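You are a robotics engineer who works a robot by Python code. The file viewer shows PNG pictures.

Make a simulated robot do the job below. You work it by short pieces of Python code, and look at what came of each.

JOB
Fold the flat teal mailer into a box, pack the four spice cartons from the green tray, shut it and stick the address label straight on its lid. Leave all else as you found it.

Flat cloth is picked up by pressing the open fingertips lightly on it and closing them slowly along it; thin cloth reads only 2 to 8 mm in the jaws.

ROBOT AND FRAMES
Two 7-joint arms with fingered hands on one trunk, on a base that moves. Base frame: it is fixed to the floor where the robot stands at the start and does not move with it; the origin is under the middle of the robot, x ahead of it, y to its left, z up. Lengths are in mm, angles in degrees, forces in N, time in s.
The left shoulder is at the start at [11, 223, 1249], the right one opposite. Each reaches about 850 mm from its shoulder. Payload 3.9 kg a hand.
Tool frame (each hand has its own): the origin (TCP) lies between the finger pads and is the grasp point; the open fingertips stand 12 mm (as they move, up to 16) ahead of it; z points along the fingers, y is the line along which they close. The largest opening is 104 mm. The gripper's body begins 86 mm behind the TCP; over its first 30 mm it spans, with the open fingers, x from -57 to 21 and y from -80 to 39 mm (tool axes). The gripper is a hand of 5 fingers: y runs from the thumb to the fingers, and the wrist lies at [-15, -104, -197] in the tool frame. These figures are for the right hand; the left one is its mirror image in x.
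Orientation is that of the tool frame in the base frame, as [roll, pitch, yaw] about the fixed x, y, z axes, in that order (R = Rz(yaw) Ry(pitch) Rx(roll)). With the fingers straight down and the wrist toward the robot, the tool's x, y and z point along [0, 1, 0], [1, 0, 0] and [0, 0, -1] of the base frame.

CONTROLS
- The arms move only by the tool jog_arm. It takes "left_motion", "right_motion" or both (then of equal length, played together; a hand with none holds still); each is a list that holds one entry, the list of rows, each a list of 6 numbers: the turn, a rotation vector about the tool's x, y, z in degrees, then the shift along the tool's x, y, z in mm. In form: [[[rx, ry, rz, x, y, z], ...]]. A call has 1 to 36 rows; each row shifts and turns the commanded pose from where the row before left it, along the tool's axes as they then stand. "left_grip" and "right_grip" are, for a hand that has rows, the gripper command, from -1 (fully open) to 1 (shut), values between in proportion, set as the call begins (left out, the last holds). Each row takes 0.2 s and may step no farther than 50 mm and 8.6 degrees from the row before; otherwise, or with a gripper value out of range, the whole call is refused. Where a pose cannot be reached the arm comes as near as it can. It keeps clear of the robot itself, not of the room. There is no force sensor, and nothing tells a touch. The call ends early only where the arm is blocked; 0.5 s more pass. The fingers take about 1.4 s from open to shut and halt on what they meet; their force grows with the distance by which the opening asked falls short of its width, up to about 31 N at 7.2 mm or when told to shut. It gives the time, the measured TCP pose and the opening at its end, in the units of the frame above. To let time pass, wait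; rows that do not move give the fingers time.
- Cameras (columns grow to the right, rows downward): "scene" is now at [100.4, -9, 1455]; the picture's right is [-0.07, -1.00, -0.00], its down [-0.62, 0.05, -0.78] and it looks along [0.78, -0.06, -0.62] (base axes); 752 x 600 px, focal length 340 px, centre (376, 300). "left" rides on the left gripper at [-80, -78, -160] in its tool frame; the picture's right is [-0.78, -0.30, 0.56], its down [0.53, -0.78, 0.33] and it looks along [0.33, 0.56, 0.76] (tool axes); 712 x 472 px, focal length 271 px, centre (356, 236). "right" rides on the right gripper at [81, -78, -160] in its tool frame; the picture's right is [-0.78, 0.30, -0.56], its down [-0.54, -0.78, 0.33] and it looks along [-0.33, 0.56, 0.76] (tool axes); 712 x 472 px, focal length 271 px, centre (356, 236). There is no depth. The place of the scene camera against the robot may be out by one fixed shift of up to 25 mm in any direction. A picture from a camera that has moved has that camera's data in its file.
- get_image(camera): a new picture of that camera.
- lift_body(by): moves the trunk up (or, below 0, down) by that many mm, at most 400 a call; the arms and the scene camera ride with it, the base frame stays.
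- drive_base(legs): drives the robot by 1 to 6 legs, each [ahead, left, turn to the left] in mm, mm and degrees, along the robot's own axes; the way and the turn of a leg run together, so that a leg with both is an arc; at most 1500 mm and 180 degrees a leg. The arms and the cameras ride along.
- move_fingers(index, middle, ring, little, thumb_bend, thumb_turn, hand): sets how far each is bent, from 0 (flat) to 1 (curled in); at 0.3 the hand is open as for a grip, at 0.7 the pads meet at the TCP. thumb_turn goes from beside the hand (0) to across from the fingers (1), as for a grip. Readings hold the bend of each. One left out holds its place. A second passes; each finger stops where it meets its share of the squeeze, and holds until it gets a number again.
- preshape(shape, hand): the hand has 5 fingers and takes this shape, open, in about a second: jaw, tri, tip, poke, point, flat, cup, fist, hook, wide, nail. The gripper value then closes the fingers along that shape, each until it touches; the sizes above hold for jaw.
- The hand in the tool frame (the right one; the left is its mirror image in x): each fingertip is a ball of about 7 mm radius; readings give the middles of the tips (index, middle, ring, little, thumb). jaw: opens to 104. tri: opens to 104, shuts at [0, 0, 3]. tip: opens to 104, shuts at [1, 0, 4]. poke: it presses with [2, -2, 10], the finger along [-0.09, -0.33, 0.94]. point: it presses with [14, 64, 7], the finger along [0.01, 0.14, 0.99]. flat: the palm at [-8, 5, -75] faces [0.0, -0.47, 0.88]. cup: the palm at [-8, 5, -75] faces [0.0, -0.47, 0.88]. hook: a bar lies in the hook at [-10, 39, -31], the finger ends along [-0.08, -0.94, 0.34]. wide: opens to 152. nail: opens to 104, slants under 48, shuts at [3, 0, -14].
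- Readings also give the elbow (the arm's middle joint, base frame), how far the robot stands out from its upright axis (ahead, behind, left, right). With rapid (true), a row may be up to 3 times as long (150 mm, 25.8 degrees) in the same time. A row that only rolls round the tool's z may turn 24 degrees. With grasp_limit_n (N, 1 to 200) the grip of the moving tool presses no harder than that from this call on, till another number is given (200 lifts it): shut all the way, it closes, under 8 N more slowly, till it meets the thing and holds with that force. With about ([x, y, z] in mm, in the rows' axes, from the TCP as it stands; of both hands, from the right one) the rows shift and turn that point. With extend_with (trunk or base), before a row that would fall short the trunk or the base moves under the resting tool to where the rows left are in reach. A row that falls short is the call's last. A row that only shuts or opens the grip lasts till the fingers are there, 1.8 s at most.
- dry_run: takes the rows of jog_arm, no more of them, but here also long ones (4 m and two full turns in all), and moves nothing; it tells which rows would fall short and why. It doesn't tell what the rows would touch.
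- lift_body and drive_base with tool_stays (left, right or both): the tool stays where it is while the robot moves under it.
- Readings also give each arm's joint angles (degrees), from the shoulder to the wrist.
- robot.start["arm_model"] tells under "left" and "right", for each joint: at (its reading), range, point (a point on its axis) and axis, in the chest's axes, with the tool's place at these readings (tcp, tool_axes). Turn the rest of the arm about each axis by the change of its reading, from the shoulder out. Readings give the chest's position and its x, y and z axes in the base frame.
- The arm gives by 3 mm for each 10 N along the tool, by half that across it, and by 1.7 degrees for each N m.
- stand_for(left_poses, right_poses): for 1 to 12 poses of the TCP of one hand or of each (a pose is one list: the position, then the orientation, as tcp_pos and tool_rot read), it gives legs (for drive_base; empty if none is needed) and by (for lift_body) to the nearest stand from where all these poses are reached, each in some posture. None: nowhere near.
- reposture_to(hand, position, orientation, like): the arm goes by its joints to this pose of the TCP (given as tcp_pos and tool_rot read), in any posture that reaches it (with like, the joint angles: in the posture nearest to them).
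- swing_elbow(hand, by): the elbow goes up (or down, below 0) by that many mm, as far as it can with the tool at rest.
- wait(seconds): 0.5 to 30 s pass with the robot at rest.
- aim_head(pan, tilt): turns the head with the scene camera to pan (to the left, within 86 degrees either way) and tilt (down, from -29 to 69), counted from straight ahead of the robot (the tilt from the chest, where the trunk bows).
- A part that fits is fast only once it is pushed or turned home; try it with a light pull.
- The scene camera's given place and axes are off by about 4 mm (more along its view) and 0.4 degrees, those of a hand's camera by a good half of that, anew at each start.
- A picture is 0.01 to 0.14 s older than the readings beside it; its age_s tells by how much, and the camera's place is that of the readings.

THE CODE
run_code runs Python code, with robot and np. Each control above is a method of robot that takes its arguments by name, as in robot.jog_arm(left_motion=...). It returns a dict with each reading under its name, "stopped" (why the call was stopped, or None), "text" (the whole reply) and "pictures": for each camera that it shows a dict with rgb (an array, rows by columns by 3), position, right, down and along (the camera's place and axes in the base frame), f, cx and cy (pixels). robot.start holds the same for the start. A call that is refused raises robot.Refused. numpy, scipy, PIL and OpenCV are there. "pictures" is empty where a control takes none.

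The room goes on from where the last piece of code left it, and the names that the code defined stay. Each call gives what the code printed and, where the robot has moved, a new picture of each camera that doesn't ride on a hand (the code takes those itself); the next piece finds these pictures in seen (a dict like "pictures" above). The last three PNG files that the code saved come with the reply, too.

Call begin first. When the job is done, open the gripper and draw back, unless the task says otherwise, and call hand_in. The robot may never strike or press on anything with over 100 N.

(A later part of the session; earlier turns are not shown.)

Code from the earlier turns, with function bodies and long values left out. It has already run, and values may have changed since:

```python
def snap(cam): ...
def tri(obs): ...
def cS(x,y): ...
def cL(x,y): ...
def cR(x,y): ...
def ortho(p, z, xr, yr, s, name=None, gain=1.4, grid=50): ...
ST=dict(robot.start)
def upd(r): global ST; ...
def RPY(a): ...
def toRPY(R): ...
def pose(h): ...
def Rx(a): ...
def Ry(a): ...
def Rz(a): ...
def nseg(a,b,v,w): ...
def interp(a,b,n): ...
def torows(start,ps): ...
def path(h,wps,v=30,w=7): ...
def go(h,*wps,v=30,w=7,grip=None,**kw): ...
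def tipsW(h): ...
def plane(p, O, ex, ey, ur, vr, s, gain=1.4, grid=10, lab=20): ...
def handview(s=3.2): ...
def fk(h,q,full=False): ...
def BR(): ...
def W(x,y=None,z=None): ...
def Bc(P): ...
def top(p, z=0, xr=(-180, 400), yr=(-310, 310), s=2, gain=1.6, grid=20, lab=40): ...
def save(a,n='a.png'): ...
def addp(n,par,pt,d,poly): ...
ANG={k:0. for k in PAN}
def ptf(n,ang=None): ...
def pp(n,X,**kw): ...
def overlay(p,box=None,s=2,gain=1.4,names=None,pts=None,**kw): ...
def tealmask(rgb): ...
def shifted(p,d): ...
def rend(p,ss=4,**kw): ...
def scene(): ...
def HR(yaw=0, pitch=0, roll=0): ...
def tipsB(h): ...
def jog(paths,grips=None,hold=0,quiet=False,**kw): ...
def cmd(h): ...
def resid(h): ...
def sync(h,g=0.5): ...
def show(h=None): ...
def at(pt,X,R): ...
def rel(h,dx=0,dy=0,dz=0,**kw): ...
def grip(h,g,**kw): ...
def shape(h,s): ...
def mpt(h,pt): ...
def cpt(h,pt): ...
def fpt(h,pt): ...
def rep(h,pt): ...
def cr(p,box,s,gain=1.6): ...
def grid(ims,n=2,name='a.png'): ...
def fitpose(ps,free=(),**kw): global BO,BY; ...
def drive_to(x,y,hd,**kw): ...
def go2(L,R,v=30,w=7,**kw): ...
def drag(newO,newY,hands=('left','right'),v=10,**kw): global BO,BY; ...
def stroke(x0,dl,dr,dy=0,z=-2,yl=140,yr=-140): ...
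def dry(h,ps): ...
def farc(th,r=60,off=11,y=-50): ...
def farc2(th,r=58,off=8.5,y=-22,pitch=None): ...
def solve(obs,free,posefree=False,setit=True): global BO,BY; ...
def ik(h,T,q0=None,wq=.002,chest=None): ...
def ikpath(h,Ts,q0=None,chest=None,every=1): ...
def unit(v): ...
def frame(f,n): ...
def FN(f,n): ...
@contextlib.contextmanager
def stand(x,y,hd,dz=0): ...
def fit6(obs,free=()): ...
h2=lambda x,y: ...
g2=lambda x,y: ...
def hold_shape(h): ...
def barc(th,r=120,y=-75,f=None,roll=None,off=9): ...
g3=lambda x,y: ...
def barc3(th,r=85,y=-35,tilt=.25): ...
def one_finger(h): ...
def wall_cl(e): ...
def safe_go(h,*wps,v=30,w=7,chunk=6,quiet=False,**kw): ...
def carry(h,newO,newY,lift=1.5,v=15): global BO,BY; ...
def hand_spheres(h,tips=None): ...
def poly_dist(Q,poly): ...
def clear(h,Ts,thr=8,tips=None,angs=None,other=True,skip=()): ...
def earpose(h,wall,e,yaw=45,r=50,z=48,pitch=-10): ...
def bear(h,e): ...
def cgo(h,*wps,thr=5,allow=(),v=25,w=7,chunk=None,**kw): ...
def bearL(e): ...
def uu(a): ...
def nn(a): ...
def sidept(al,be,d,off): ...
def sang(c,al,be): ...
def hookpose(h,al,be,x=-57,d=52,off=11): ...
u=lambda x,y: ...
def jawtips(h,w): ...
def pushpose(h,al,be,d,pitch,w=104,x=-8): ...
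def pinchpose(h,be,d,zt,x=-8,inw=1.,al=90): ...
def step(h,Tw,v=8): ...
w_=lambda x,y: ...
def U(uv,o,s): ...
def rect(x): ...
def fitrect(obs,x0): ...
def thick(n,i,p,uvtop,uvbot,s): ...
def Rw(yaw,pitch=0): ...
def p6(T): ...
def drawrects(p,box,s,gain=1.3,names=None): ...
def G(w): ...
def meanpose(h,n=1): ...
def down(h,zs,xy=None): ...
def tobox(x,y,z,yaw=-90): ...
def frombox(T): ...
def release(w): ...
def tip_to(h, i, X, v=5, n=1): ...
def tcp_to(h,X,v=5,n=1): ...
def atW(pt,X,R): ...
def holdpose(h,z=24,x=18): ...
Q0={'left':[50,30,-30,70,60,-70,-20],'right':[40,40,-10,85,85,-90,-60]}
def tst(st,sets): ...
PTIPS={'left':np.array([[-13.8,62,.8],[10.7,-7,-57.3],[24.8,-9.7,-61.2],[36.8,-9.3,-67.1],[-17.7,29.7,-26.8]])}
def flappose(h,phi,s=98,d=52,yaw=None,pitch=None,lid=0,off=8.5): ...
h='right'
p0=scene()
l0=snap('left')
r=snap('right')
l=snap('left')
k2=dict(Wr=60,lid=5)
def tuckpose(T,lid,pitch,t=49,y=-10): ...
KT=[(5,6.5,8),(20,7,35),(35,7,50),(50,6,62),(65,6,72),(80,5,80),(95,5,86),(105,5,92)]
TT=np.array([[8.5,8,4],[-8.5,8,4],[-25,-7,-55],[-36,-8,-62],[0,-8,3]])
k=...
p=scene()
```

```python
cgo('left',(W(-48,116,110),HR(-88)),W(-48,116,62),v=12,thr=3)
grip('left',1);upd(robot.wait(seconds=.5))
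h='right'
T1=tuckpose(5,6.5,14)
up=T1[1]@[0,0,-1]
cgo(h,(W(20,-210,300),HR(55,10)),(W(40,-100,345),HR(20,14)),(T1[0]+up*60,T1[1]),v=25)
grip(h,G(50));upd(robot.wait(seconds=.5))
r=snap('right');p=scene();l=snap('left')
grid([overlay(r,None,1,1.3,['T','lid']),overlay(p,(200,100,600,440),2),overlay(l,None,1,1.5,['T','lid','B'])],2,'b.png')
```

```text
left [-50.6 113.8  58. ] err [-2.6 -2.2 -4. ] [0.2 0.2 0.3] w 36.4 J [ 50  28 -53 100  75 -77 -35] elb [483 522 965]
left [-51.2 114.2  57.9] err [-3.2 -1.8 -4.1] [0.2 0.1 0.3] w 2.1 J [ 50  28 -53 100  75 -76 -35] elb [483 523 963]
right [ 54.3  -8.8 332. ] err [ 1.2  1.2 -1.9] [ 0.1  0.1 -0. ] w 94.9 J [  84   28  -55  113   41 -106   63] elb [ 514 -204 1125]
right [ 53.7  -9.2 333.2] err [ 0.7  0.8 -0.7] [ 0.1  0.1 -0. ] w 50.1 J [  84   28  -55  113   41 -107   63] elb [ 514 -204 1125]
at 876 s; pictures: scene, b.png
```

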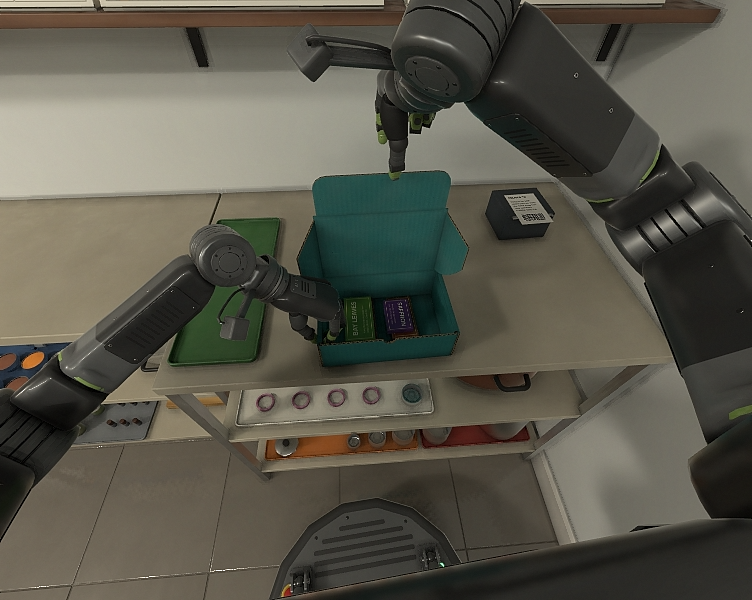

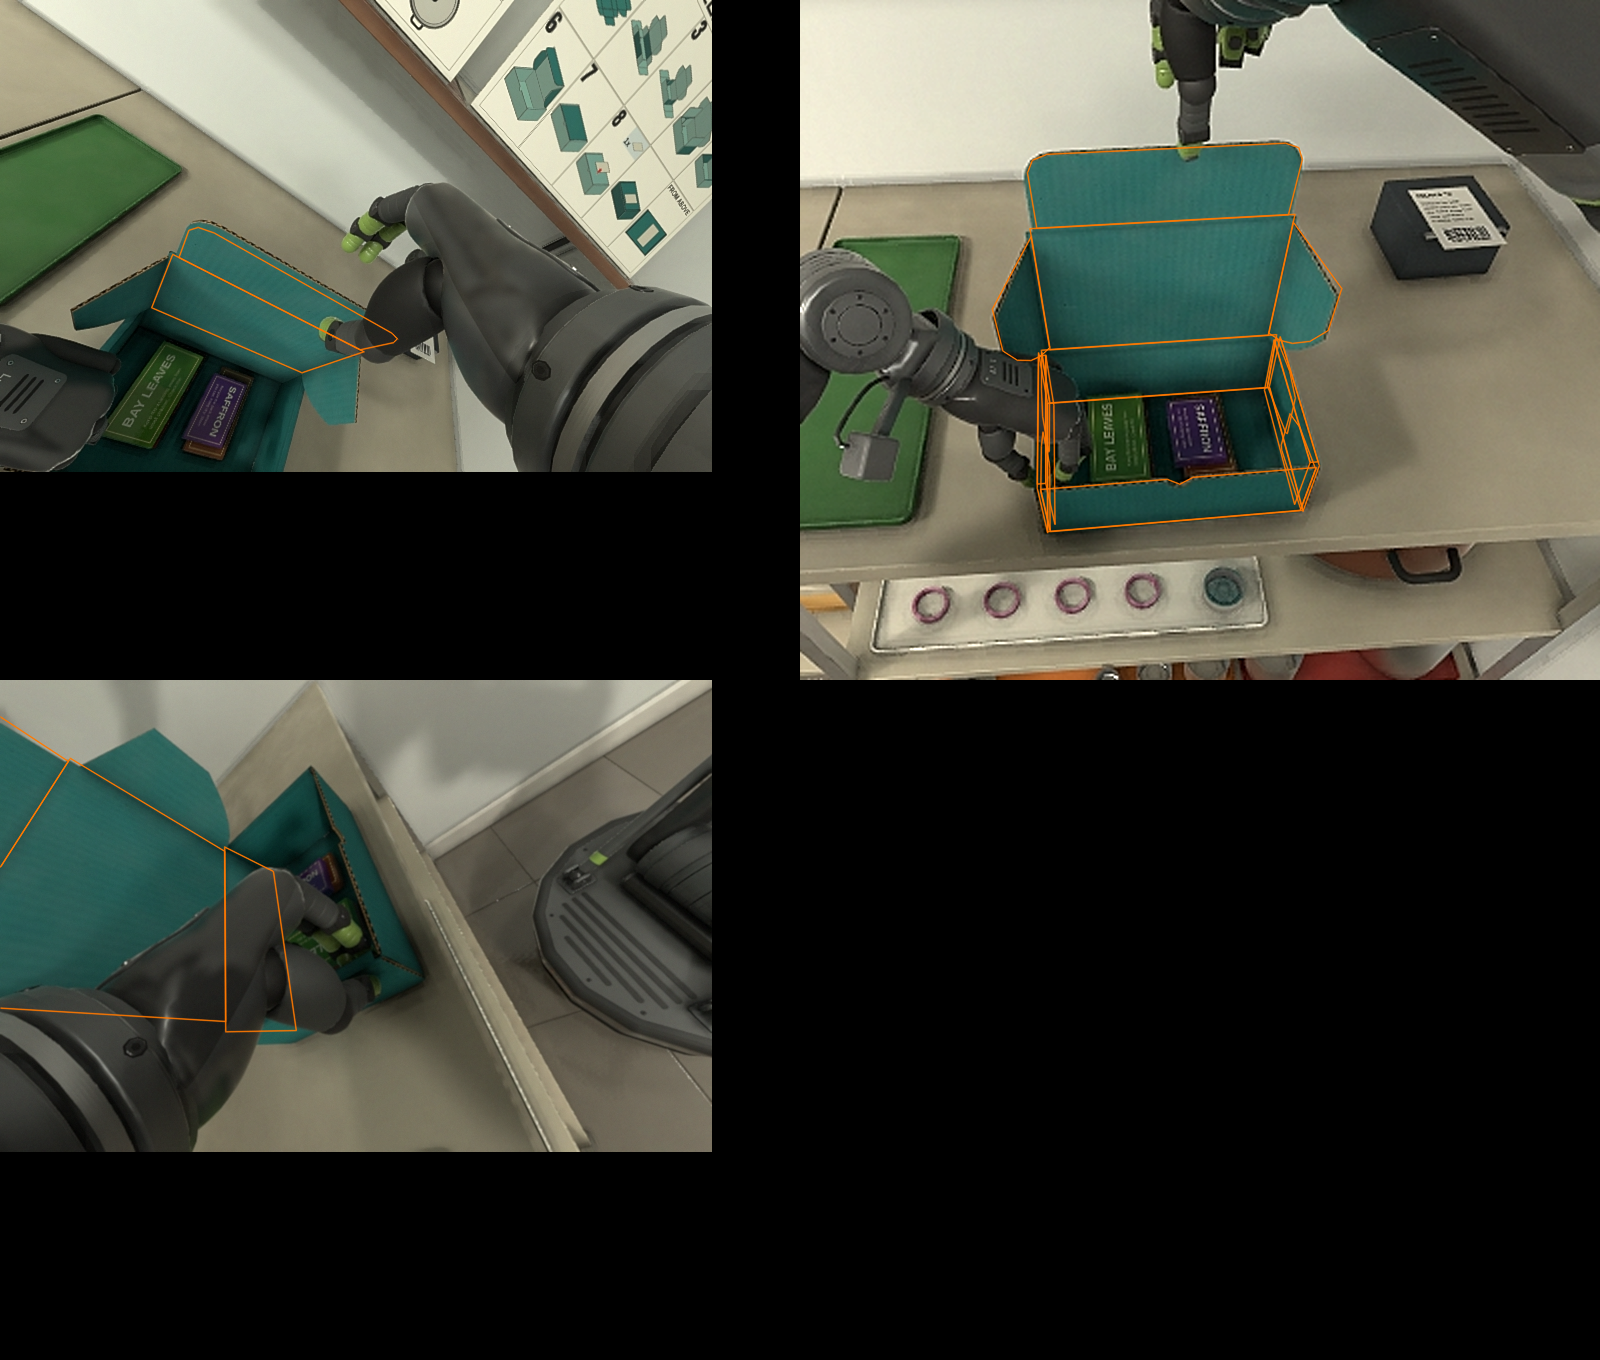

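```python
T1=tuckpose(3,6,14,t=51)
safe_go(h,T1,v=12)
grip(h,1);upd(robot.wait(seconds=.5));print(ST['right_grip_width'])
safe_go(h,*[tuckpose(*k,t=51) for k in [(10,8,24),(22,7,36),(35,7,48),(50,6,60)]],v=5,w=3,chunk=12)
r=snap('right');p=scene();l=snap('left');k=dict(T=50,lid=6)
grid([overlay(r,None,1,1.3,['T','lid'],**k),overlay(p,(200,100,600,440),2,**k),overlay(l,None,1,1.5,['T','lid','B'],**k)],2,'b.png')
```

```text
right [ 70.5  -9.4 279.1] err [-0.3  0.6  1.2] [ 0.1  0.1 -0. ] w 50.1 J [  78   30  -59  112   36 -100   64] elb [ 502 -208 1097]
right [ 71.7  -9.2 277.9] err [ 0.9  0.8 -0. ] [ 0.1  0.2 -0. ] w 0.1 J [  78   30  -59  112   36 -100   64] elb [ 500 -211 1096]
0.1
right [ 29.9 -10.2 261.8] err [-3.  -0.2  4.9] [ 0.3 -0.3  0.2] w 0.1 J [ 63  38 -83 132 -33 -93  83] elb [ 454 -245 1028]
at 884 s; pictures: scene, b.png
```

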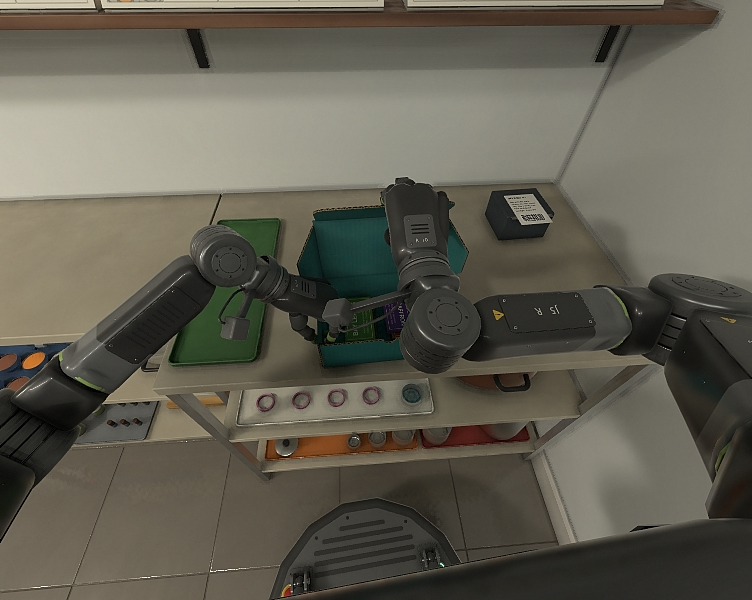

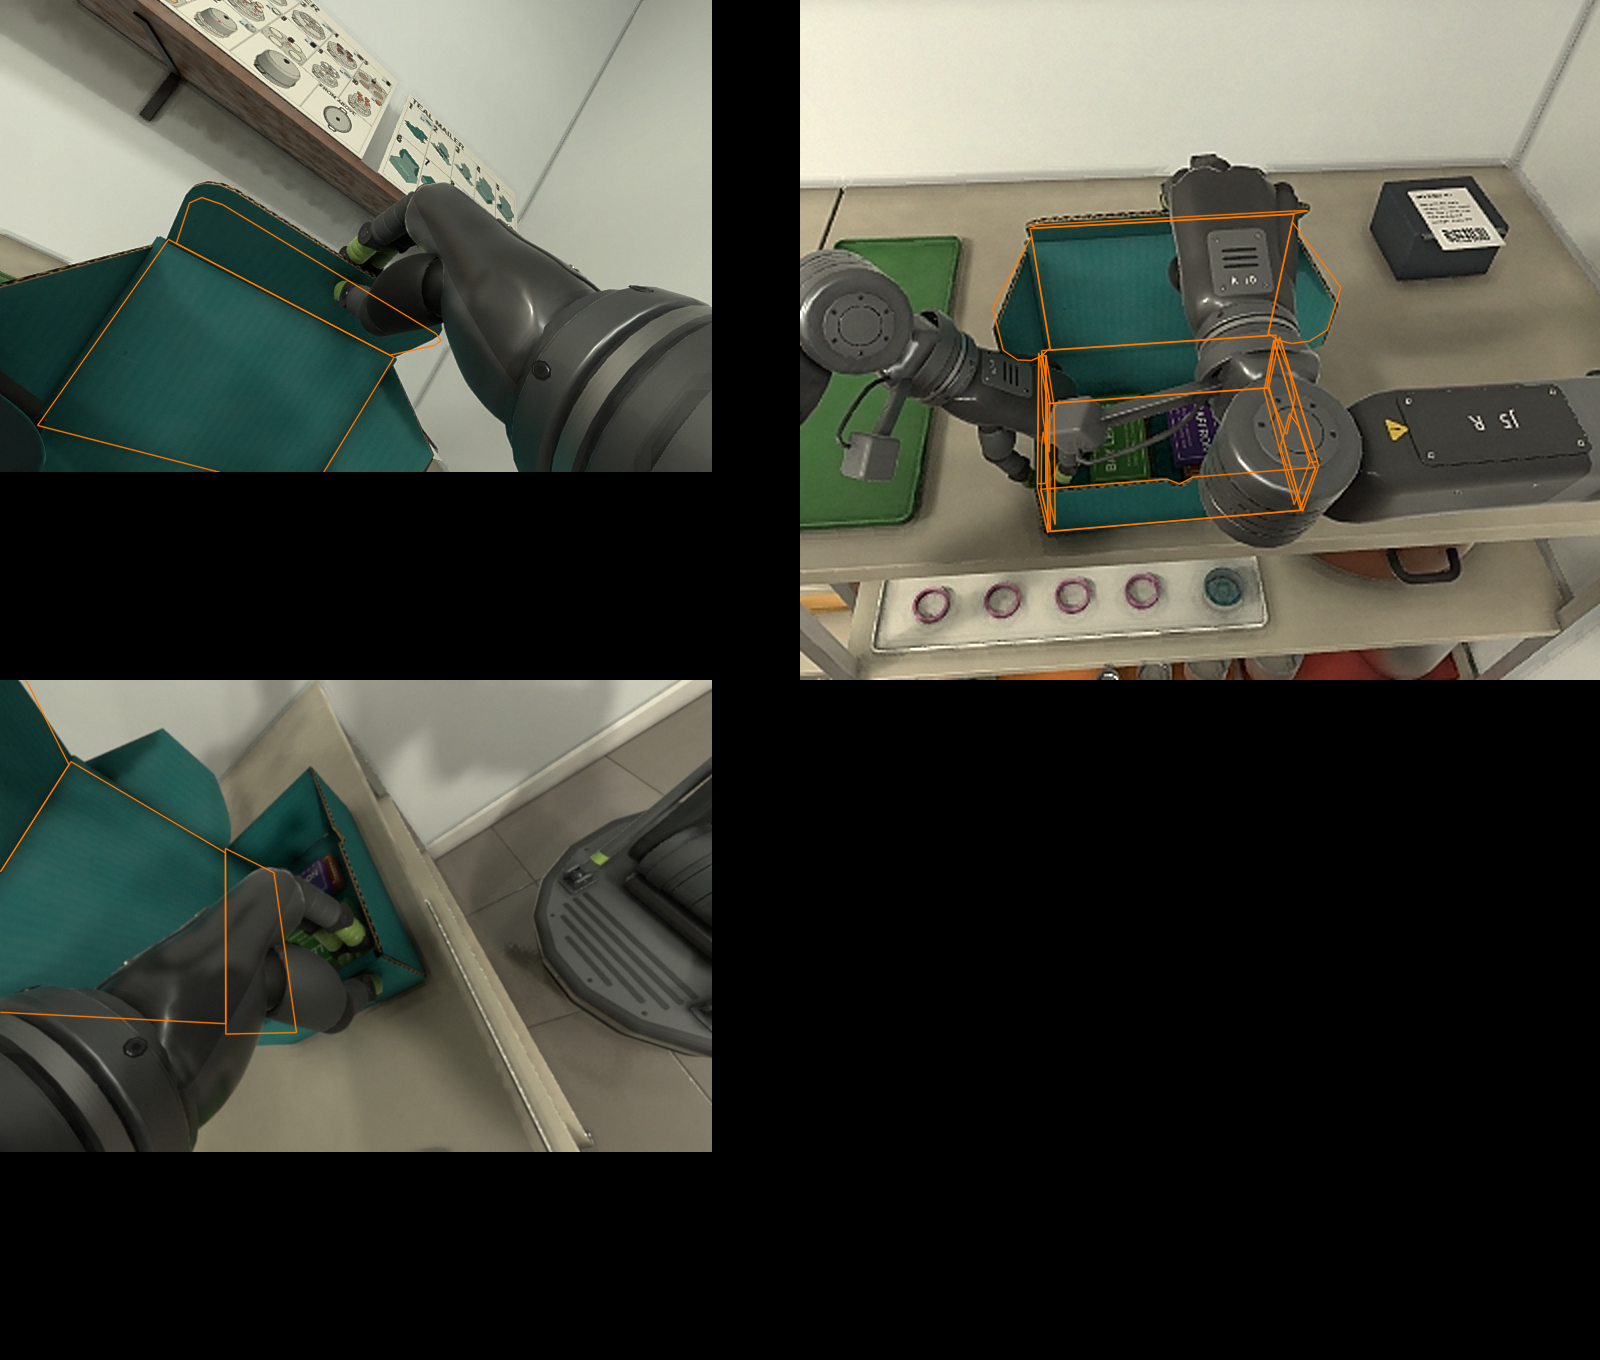

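```python
KT=[(65,6,70),(80,6,78),(95,5,85),(108,5,91)]
for k in KT: clear('right',[tuckpose(*k,t=51)],angs=[dict(T=k[0],lid=k[1])],thr=30,skip=('T','lid'))
safe_go(h,*[tuckpose(*k,t=51) for k in KT],v=5,w=3,chunk=12)
r=snap('right');p=scene();l=snap('left');k=dict(T=104,lid=5)
grid([overlay(r,None,1,1.3,['T','lid'],**k),overlay(p,(200,100,600,440),2,**k),overlay(l,None,1,1.5,['T','lid','B'],**k)],2,'b.png')
```

```text
right 1 poses: clear
right 1 poses: clear
right 1 poses: clear
right 1 poses: clear
right [ 23.7 -10.2 211.8] err [-3.3 -0.2  4.7] [ 0.3 -1.   0.5] w 0.1 J [ 53  34 -97 109 -81 -95 106] elb [ 432 -230  977]
at 888 s; pictures: scene, b.png
```

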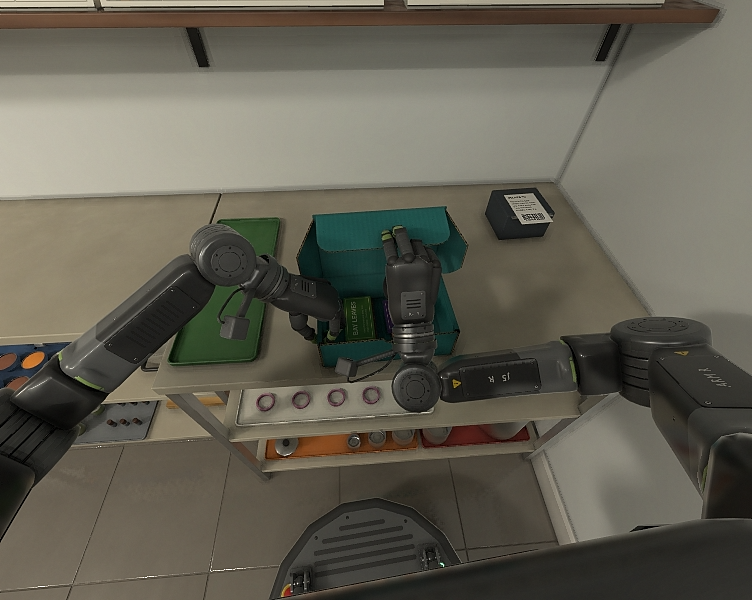

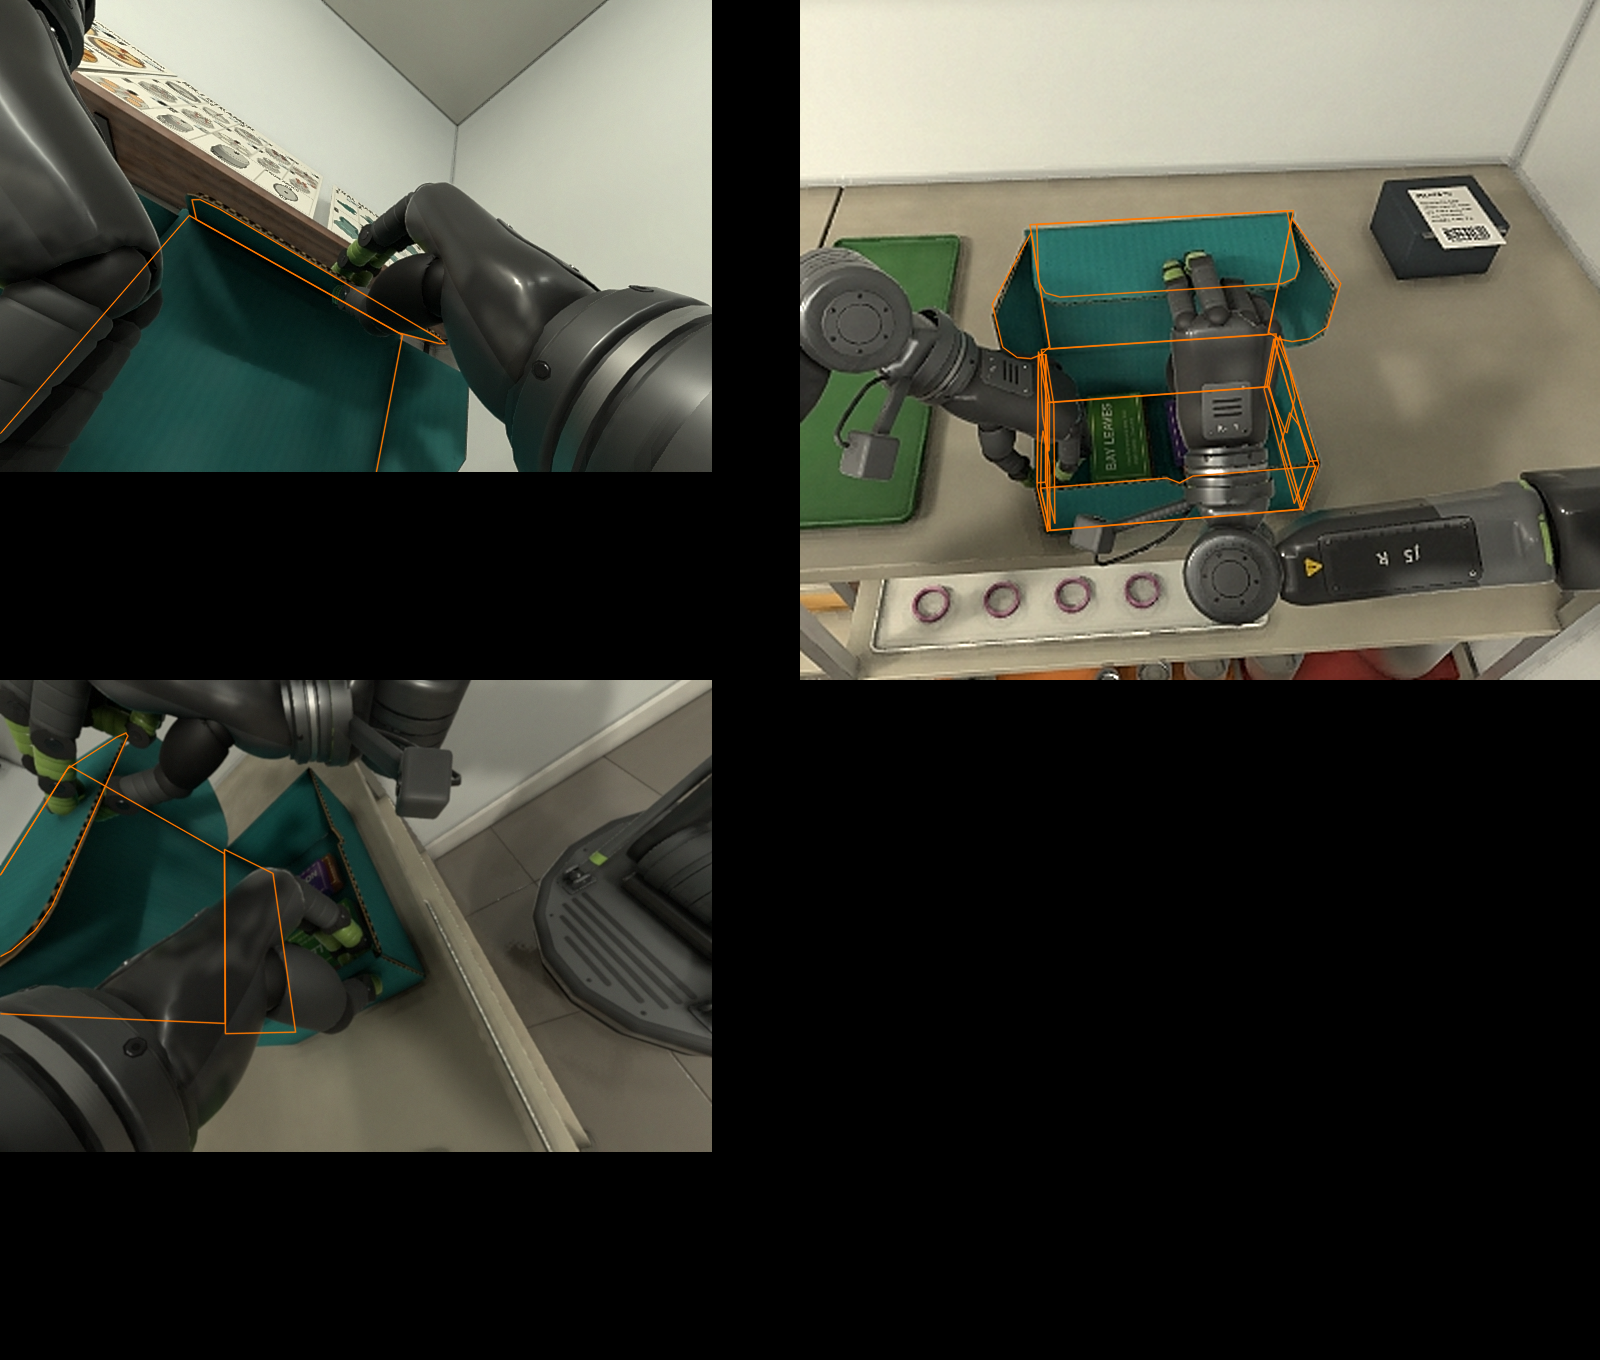

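```python
safe_go(h,*[tuckpose(*k,t=51) for k in [(90,6,83),(75,6,73),(64,6,65)]],v=6,w=3,chunk=12)
grip(h,G(44));upd(robot.wait(seconds=.7))
safe_go(h,cmd(h)[0]+cmd(h)[1]@[0,0,-60],v=15)
r=snap('right');p=scene();l=snap('left');ANG.update(T=62,lid=6)
grid([overlay(r,None,1,1.3,['T','lid']),overlay(p,(200,100,600,440),2),overlay(l,None,1,1.5,['T','lid','B'])],2,'b.png')
```

```text
right [ 24.9 -10.1 245. ] err [-1.5 -0.1 -0.9] [ 0.1  0.3 -0. ] w 0.1 J [ 60  38 -87 130 -43 -92  86] elb [ 445 -247 1015]
right [ 25.6 -10.9 244.8] err [-0.8 -0.9 -1.1] [0.1 0.2 0.1] w 44.5 J [ 60  38 -87 130 -43 -92  86] elb [ 445 -247 1015]
right [-29.6 -11.8 271.4] err [-1.6 -1.8  0.1] [0.1 0.2 0.1] w 44.5 J [  59   36  -88  141  -45 -101   78] elb [ 448 -241 1006]
at 894 s; pictures: scene, b.png
```

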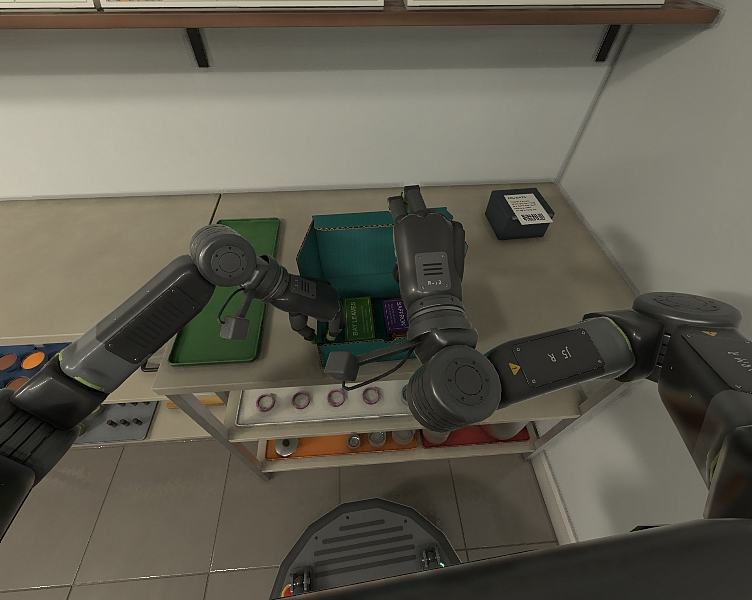

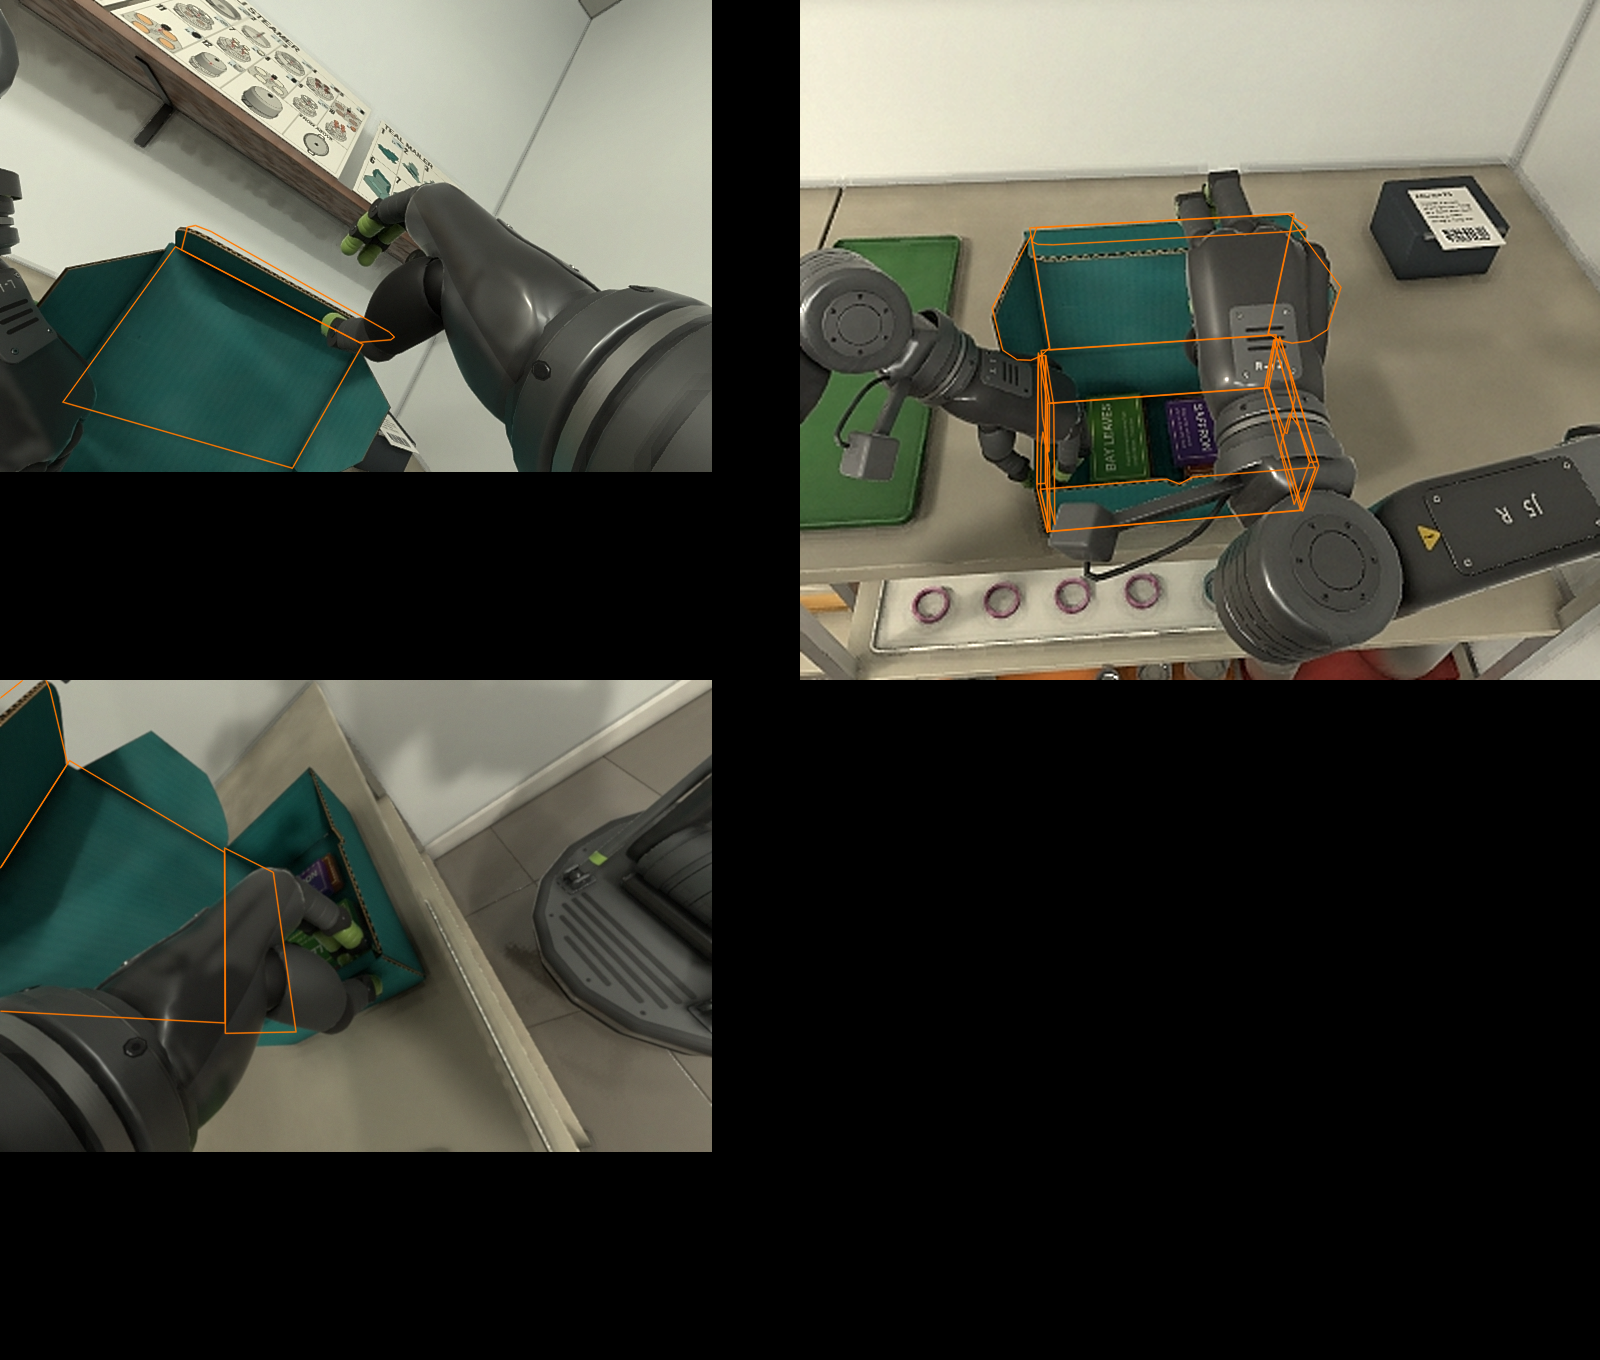

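```python
ANG.update(T=70,lid=6,Wl=62,Wr=63)
cgo('right',(W(-20,-110,290),HR(25,45)),(W(0,-220,250),HR(65,25)),v=25)
grip('left',G(36));upd(robot.wait(seconds=.6))
cgo('left',W(-52,116,100),W(-70,130,130),(W(-60,230,190),HR(-80,15)),v=20,thr=2)
shape('left','point');shape('right','point')
def gp(h,phi,lid,s=103,d=42): return flappose(h,phi,s=s,d=d,yaw=82,pitch=22,lid=lid)
for hh in ('left','right'):
    for ph,li in ((62,6),(97,6),(97,30),(95,58)):
        clear(hh,[gp(hh,ph,li)],tips=PTIPS[hh],angs=[dict(Wl=ph,Wr=ph,lid=li)],thr=12,other=False)
p=scene();fitpose([p],free=('Wl','Wr','lid','T'));save(overlay(p,(200,130,600,440),3),'a.png')
```

```text
Traceback (most recent call last):
  File "code166", line 2, in <module>
    cgo('right',(W(-20,-110,290),HR(25,45)),(W(0,-220,250),HR(65,25)),v=25)
    ~~~^^^^^^^^^^^^^^^^^^^^^^^^^^^^^^^^^^^^^^^^^^^^^^^^^^^^^^^^^^^^^^^^^^^^
  File "code79", line 11, in cgo
    safe_go(h,*wps,v=v,w=w,chunk=chunk or (6 if h=='right' else 36),**kw)
    ~~~~~~~^^^^^^^^^^^^^^^^^^^^^^^^^^^^^^^^^^^^^^^^^^^^^^^^^^^^^^^^^^^^^^
  File "code67", line 11, in safe_go
    if wall_cl(el)<30: raise RuntimeError('plan: elbow %s near wall'%el)
                       ^^^^^^^^^^^^^^^^^^^^^^^^^^^^^^^^^^^^^^^^^^^^^^^^^
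RuntimeError: plan: elbow [ 262.5 -373.9 1135.8] near wall
at 894 s; pictures: none, as the robot has not moved
```

```python
upd(robot.swing_elbow(hand='right',by=-90));show('right')
wp=[(W(0,-70,310),HR(25,35)),(W(10,-170,280),HR(60,20)),(W(10,-230,230),HR(80,20))]
ikpath('right',path('right',wp,25,7),every=2)
```

```text
right [-29.6 -11.6 271.2] err [-1.6 -1.6 -0.1] [ 0.1  0.2 -0.1] w 44.5 J [ 36  32 -65 141 -51 -85  64] elb [ 377 -213  921]
0 [ 38  34 -61 141 -42 -82  63] e4.3 elb [ 384 -227  934] wrist [-244  -51  286]
2 [ 57  50 -61 141  -4 -74  69] e9.4 elb [ 398 -299 1038] wrist [-224 -100  338]
4 [ 68  63 -58 141  25 -62  65] e1.6 elb [ 362 -341 1100] wrist [-192 -146  388]
6 [ 72  71 -58 134  50 -47  46] e0.0 elb [ 325 -359 1127] wrist [-158 -198  415]
8 [ 73  76 -58 124  83 -39  10] e0.0 elb [ 300 -367 1137] wrist [-122 -253  422]
10 [ 70  75 -54 112 109 -49 -22] e0.0 elb [ 304 -366 1132] wrist [ -81 -300  427]
12 [ 68  73 -52 100 122 -60 -43] e0.0 elb [ 315 -362 1124] wrist [ -46 -341  417]
14 [ 65  70 -51  90 129 -71 -60] e0.0 elb [ 326 -357 1113] wrist [ -18 -378  392]
15 [ 65  68 -51  84 131 -78 -67] e0.0 elb [ 334 -354 1107] wrist [  -4 -395  380]
at 895 s; pictures: scene
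```

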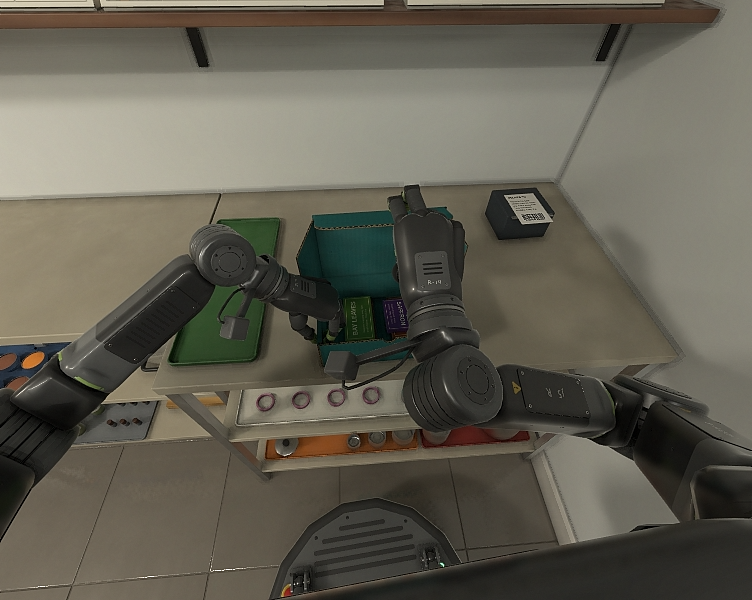

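```python
def rstep(*wps,lim=80,**kw):
    for wp in wps:
        cgo('right',wp,quiet=True,**kw)
        c=wall_cl(ST['right_elbow'])
        if c<lim:
            upd(robot.swing_elbow(hand='right',by=-60));c2=wall_cl(ST['right_elbow']);print('swing',round(c),round(c2))
    show('right')
rstep((W(0,-10,320),HR(0,45)),(W(40,-20,345),HR(8,22)),(W(40,-100,345),HR(25,14)),(W(30,-160,320),HR(45,12)),(W(20,-210,280),HR(65,12)),(W(20,-225,220),HR(80,15)),v=25)
grip('left',G(36));upd(robot.wait(seconds=.6))
cgo('left',W(-52,116,100),W(-70,130,130),(W(-60,230,190),HR(-80,15)),v=20,thr=2)
shape('left','point');shape('right','point')
def gp(h,phi,lid,s=103,d=42): return flappose(h,phi,s=s,d=d,yaw=82,pitch=22,lid=lid)
for hh in ('left','right'):
    for ph,li in ((62,6),(97,6),(97,30),(95,58)):
        clear(hh,[gp(hh,ph,li)],tips=PTIPS[hh],angs=[dict(Wl=ph,Wr=ph,lid=li)],thr=12,other=False)
p=scene();save(overlay(p,(200,130,600,440),3),'a.png')
```

```text
right [  19.9 -226.9  219.2] err [-0.1 -1.9 -0.8] [-0.1  0.2  0.3] w 44.8 J [  48   46   -8   83   98 -102  -55] elb [ 388 -291 1011]
left [-50.2 115.7  58.8] err [-2.2 -0.3 -3.2] [0.1 0.  0.3] w 36.1 J [ 50  28 -53 100  75 -77 -35] elb [482 520 963]
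left [-61.9 230.7 188.4] err [-1.9  0.7 -1.6] [-0.2 -0.  -0. ] w 36.1 J [ 45  48 -29 111  99 -76 -37] elb [ 431  624 1004]
left 1 poses: index-Wl 1@0
left 1 poses: index-Wl 1@0
left 1 poses: index-Wl 1@0
left 1 poses: index-Wl 1@0
right 1 poses: index-Wr 1@0
right 1 poses: index-Wr 1@0
right 1 poses: index-Wr 1@0
right 1 poses: index-Wr 1@0
at 911 s; pictures: scene, a.png
```

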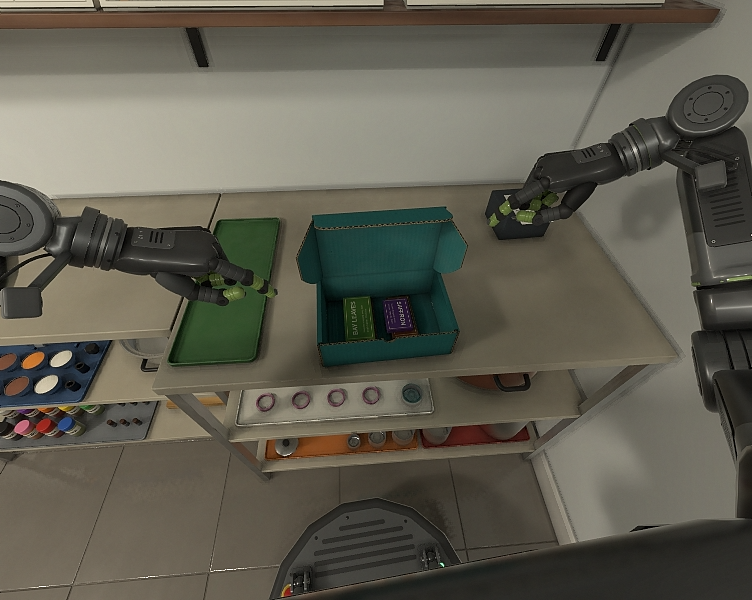

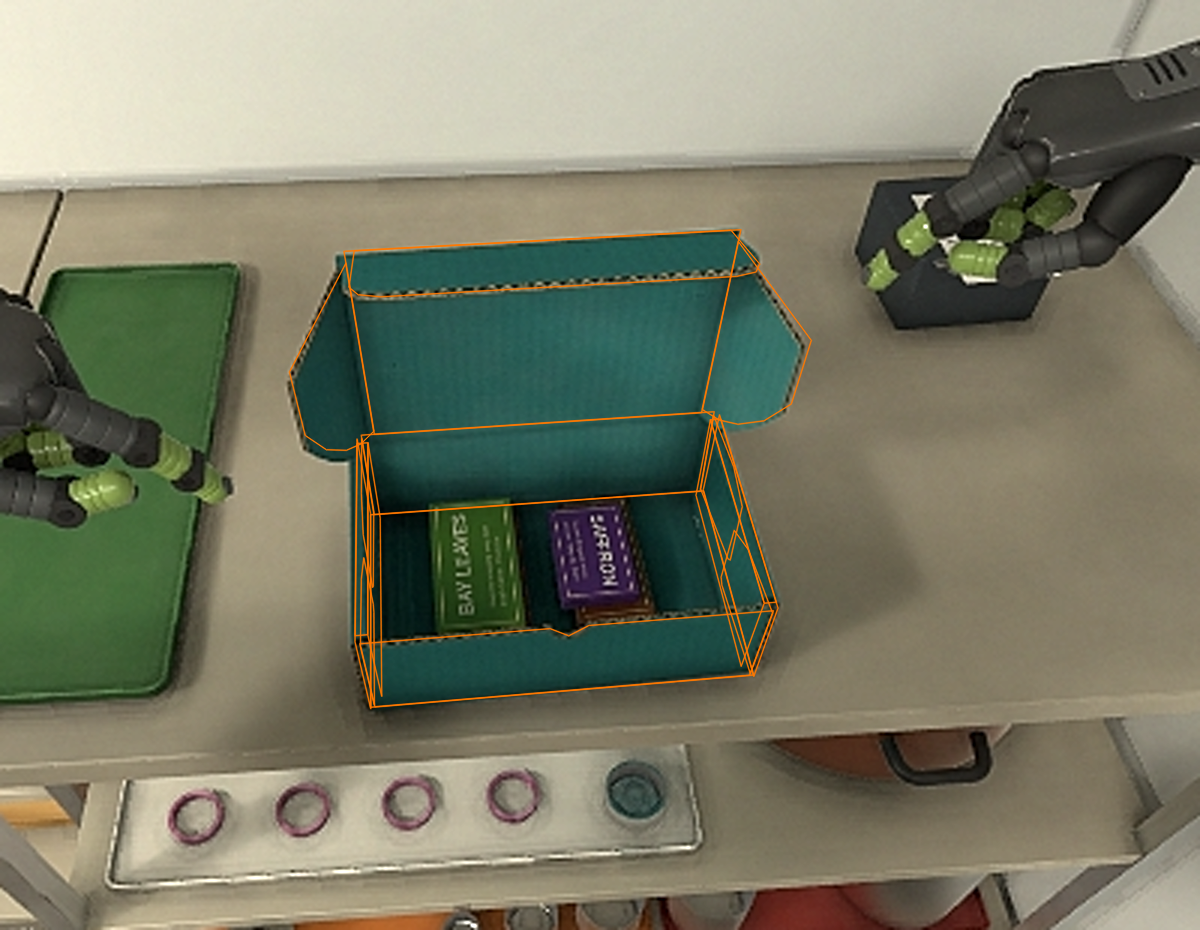

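```python
fitpose([p],free=('Wl','Wr','lid'))
def out(T,hh,dy): return (T[0]+BR()@[0,dy if hh=='left' else -dy,0],T[1])
cgo('left',out(gp('left',60,6),'left',25),v=20);rstep(out(gp('right',60,6),'right',25),v=20)
def both(keys,v=5):
    go2([gp('left',*k) for k in keys],[gp('right',*k) for k in keys],v=v,w=4)
    print('tips',tipsB('left')[0],tipsB('right')[0],'want',pp('Wl',[152+103,108.5+42,-8.5],Wl=keys[-1][0],lid=keys[-1][1]),'wall',round(wall_cl(ST['right_elbow'])))
def look(name='b.png',**k):
    global p,l,r
    r=snap('right');p=scene();l=snap('left');nm=['Wl','Wr','lid','T','F']
    grid([overlay(l,(150,0,600,330),1.6,1.5,nm,**k),overlay(r,(112,0,562,330),1.6,1.4,nm,**k),overlay(p,(260,180,500,390),3,1.4,nm,**k),cr(p,(260,180,500,390),3,1.6)],2,name)
both([(60,6),(75,6),(88,6),(98,6)])
look(Wl=95,Wr=95,lid=6)
```

```text
fit [668.4  63.1 785. ] -4.62 {'Wl': np.float64(66.9), 'Wr': np.float64(68.9), 'lid': np.float64(5.1)} 291
left [ 52.1 221.3 155.2] err [ 0.8 -0.5  0.7] [-0.3 -0.   0.1] w 0.0 J [ 50  35 -32  83 100 -78 -57] elb [476 565 989]
right [  52.6 -220.4  153.8] err [ 1.3  1.4 -0.7] [0.  0.2 0.3] w 96.1 J [ 45  40  -8  70  98 -99 -70] elb [ 400 -269  986]
left [ 38.5 172.4 152.4] err [-2.2  1.4 -1.7] [-0.2 -0.   0.2] w 95.9 J [ 50  32 -35  88  97 -73 -51] elb [480 554 979]
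right [  40.4 -171.7  154.2] err [-0.3 -0.7  0.1] [0.  0.1 0.3] w 96.1 J [ 42  38  -8  80  96 -95 -63] elb [ 391 -257  967]
tips [ 32.9 112.3 175.6] [  34.1 -112.7  177.6] want [ 35.  111.1 177.3] wall 152
at 917 s; pictures: scene, b.png
```

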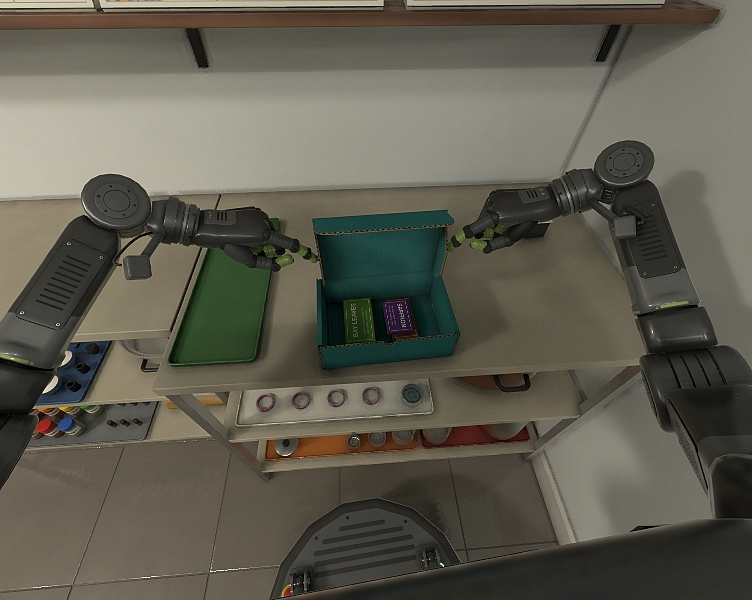

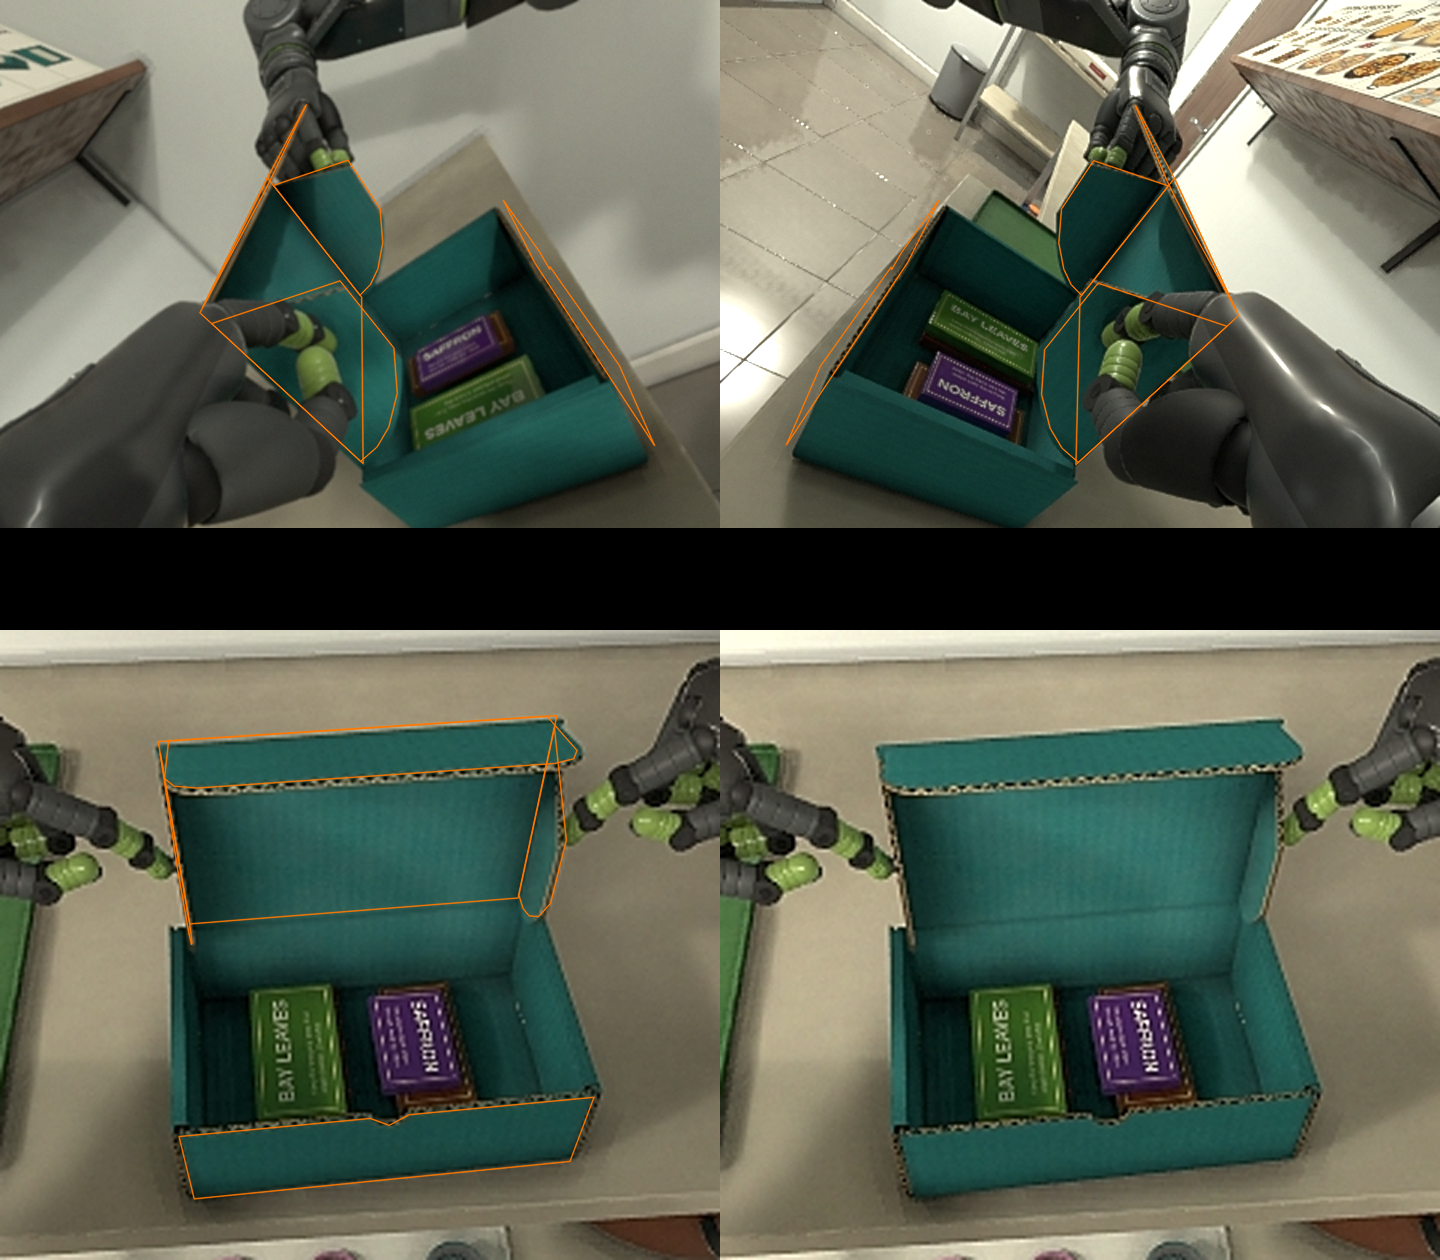

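```python
both([(98,li) for li in (12,19,26,32)],v=4)
look(Wl=95,Wr=95,lid=32)
```

```text
left [ -0.4 172.6 125.2] err [-1.3  1.6  1.7] [-0.2 -0.   0.1] w 0.0 J [ 42  36 -34  97  96 -69 -50] elb [446 568 960]
right [   1.7 -170.2  123.9] err [0.8 0.8 0.4] [-0.1  0.1  0.3] w 0.0 J [ 31  39  -5  89  98 -92 -63] elb [ 353 -264  942]
tips [ -5.3 113.3 148.7] [  -3.9 -110.4  147.4] want [ -4.8 111.1 146.7] wall 140
at 921 s; pictures: scene, b.png
```

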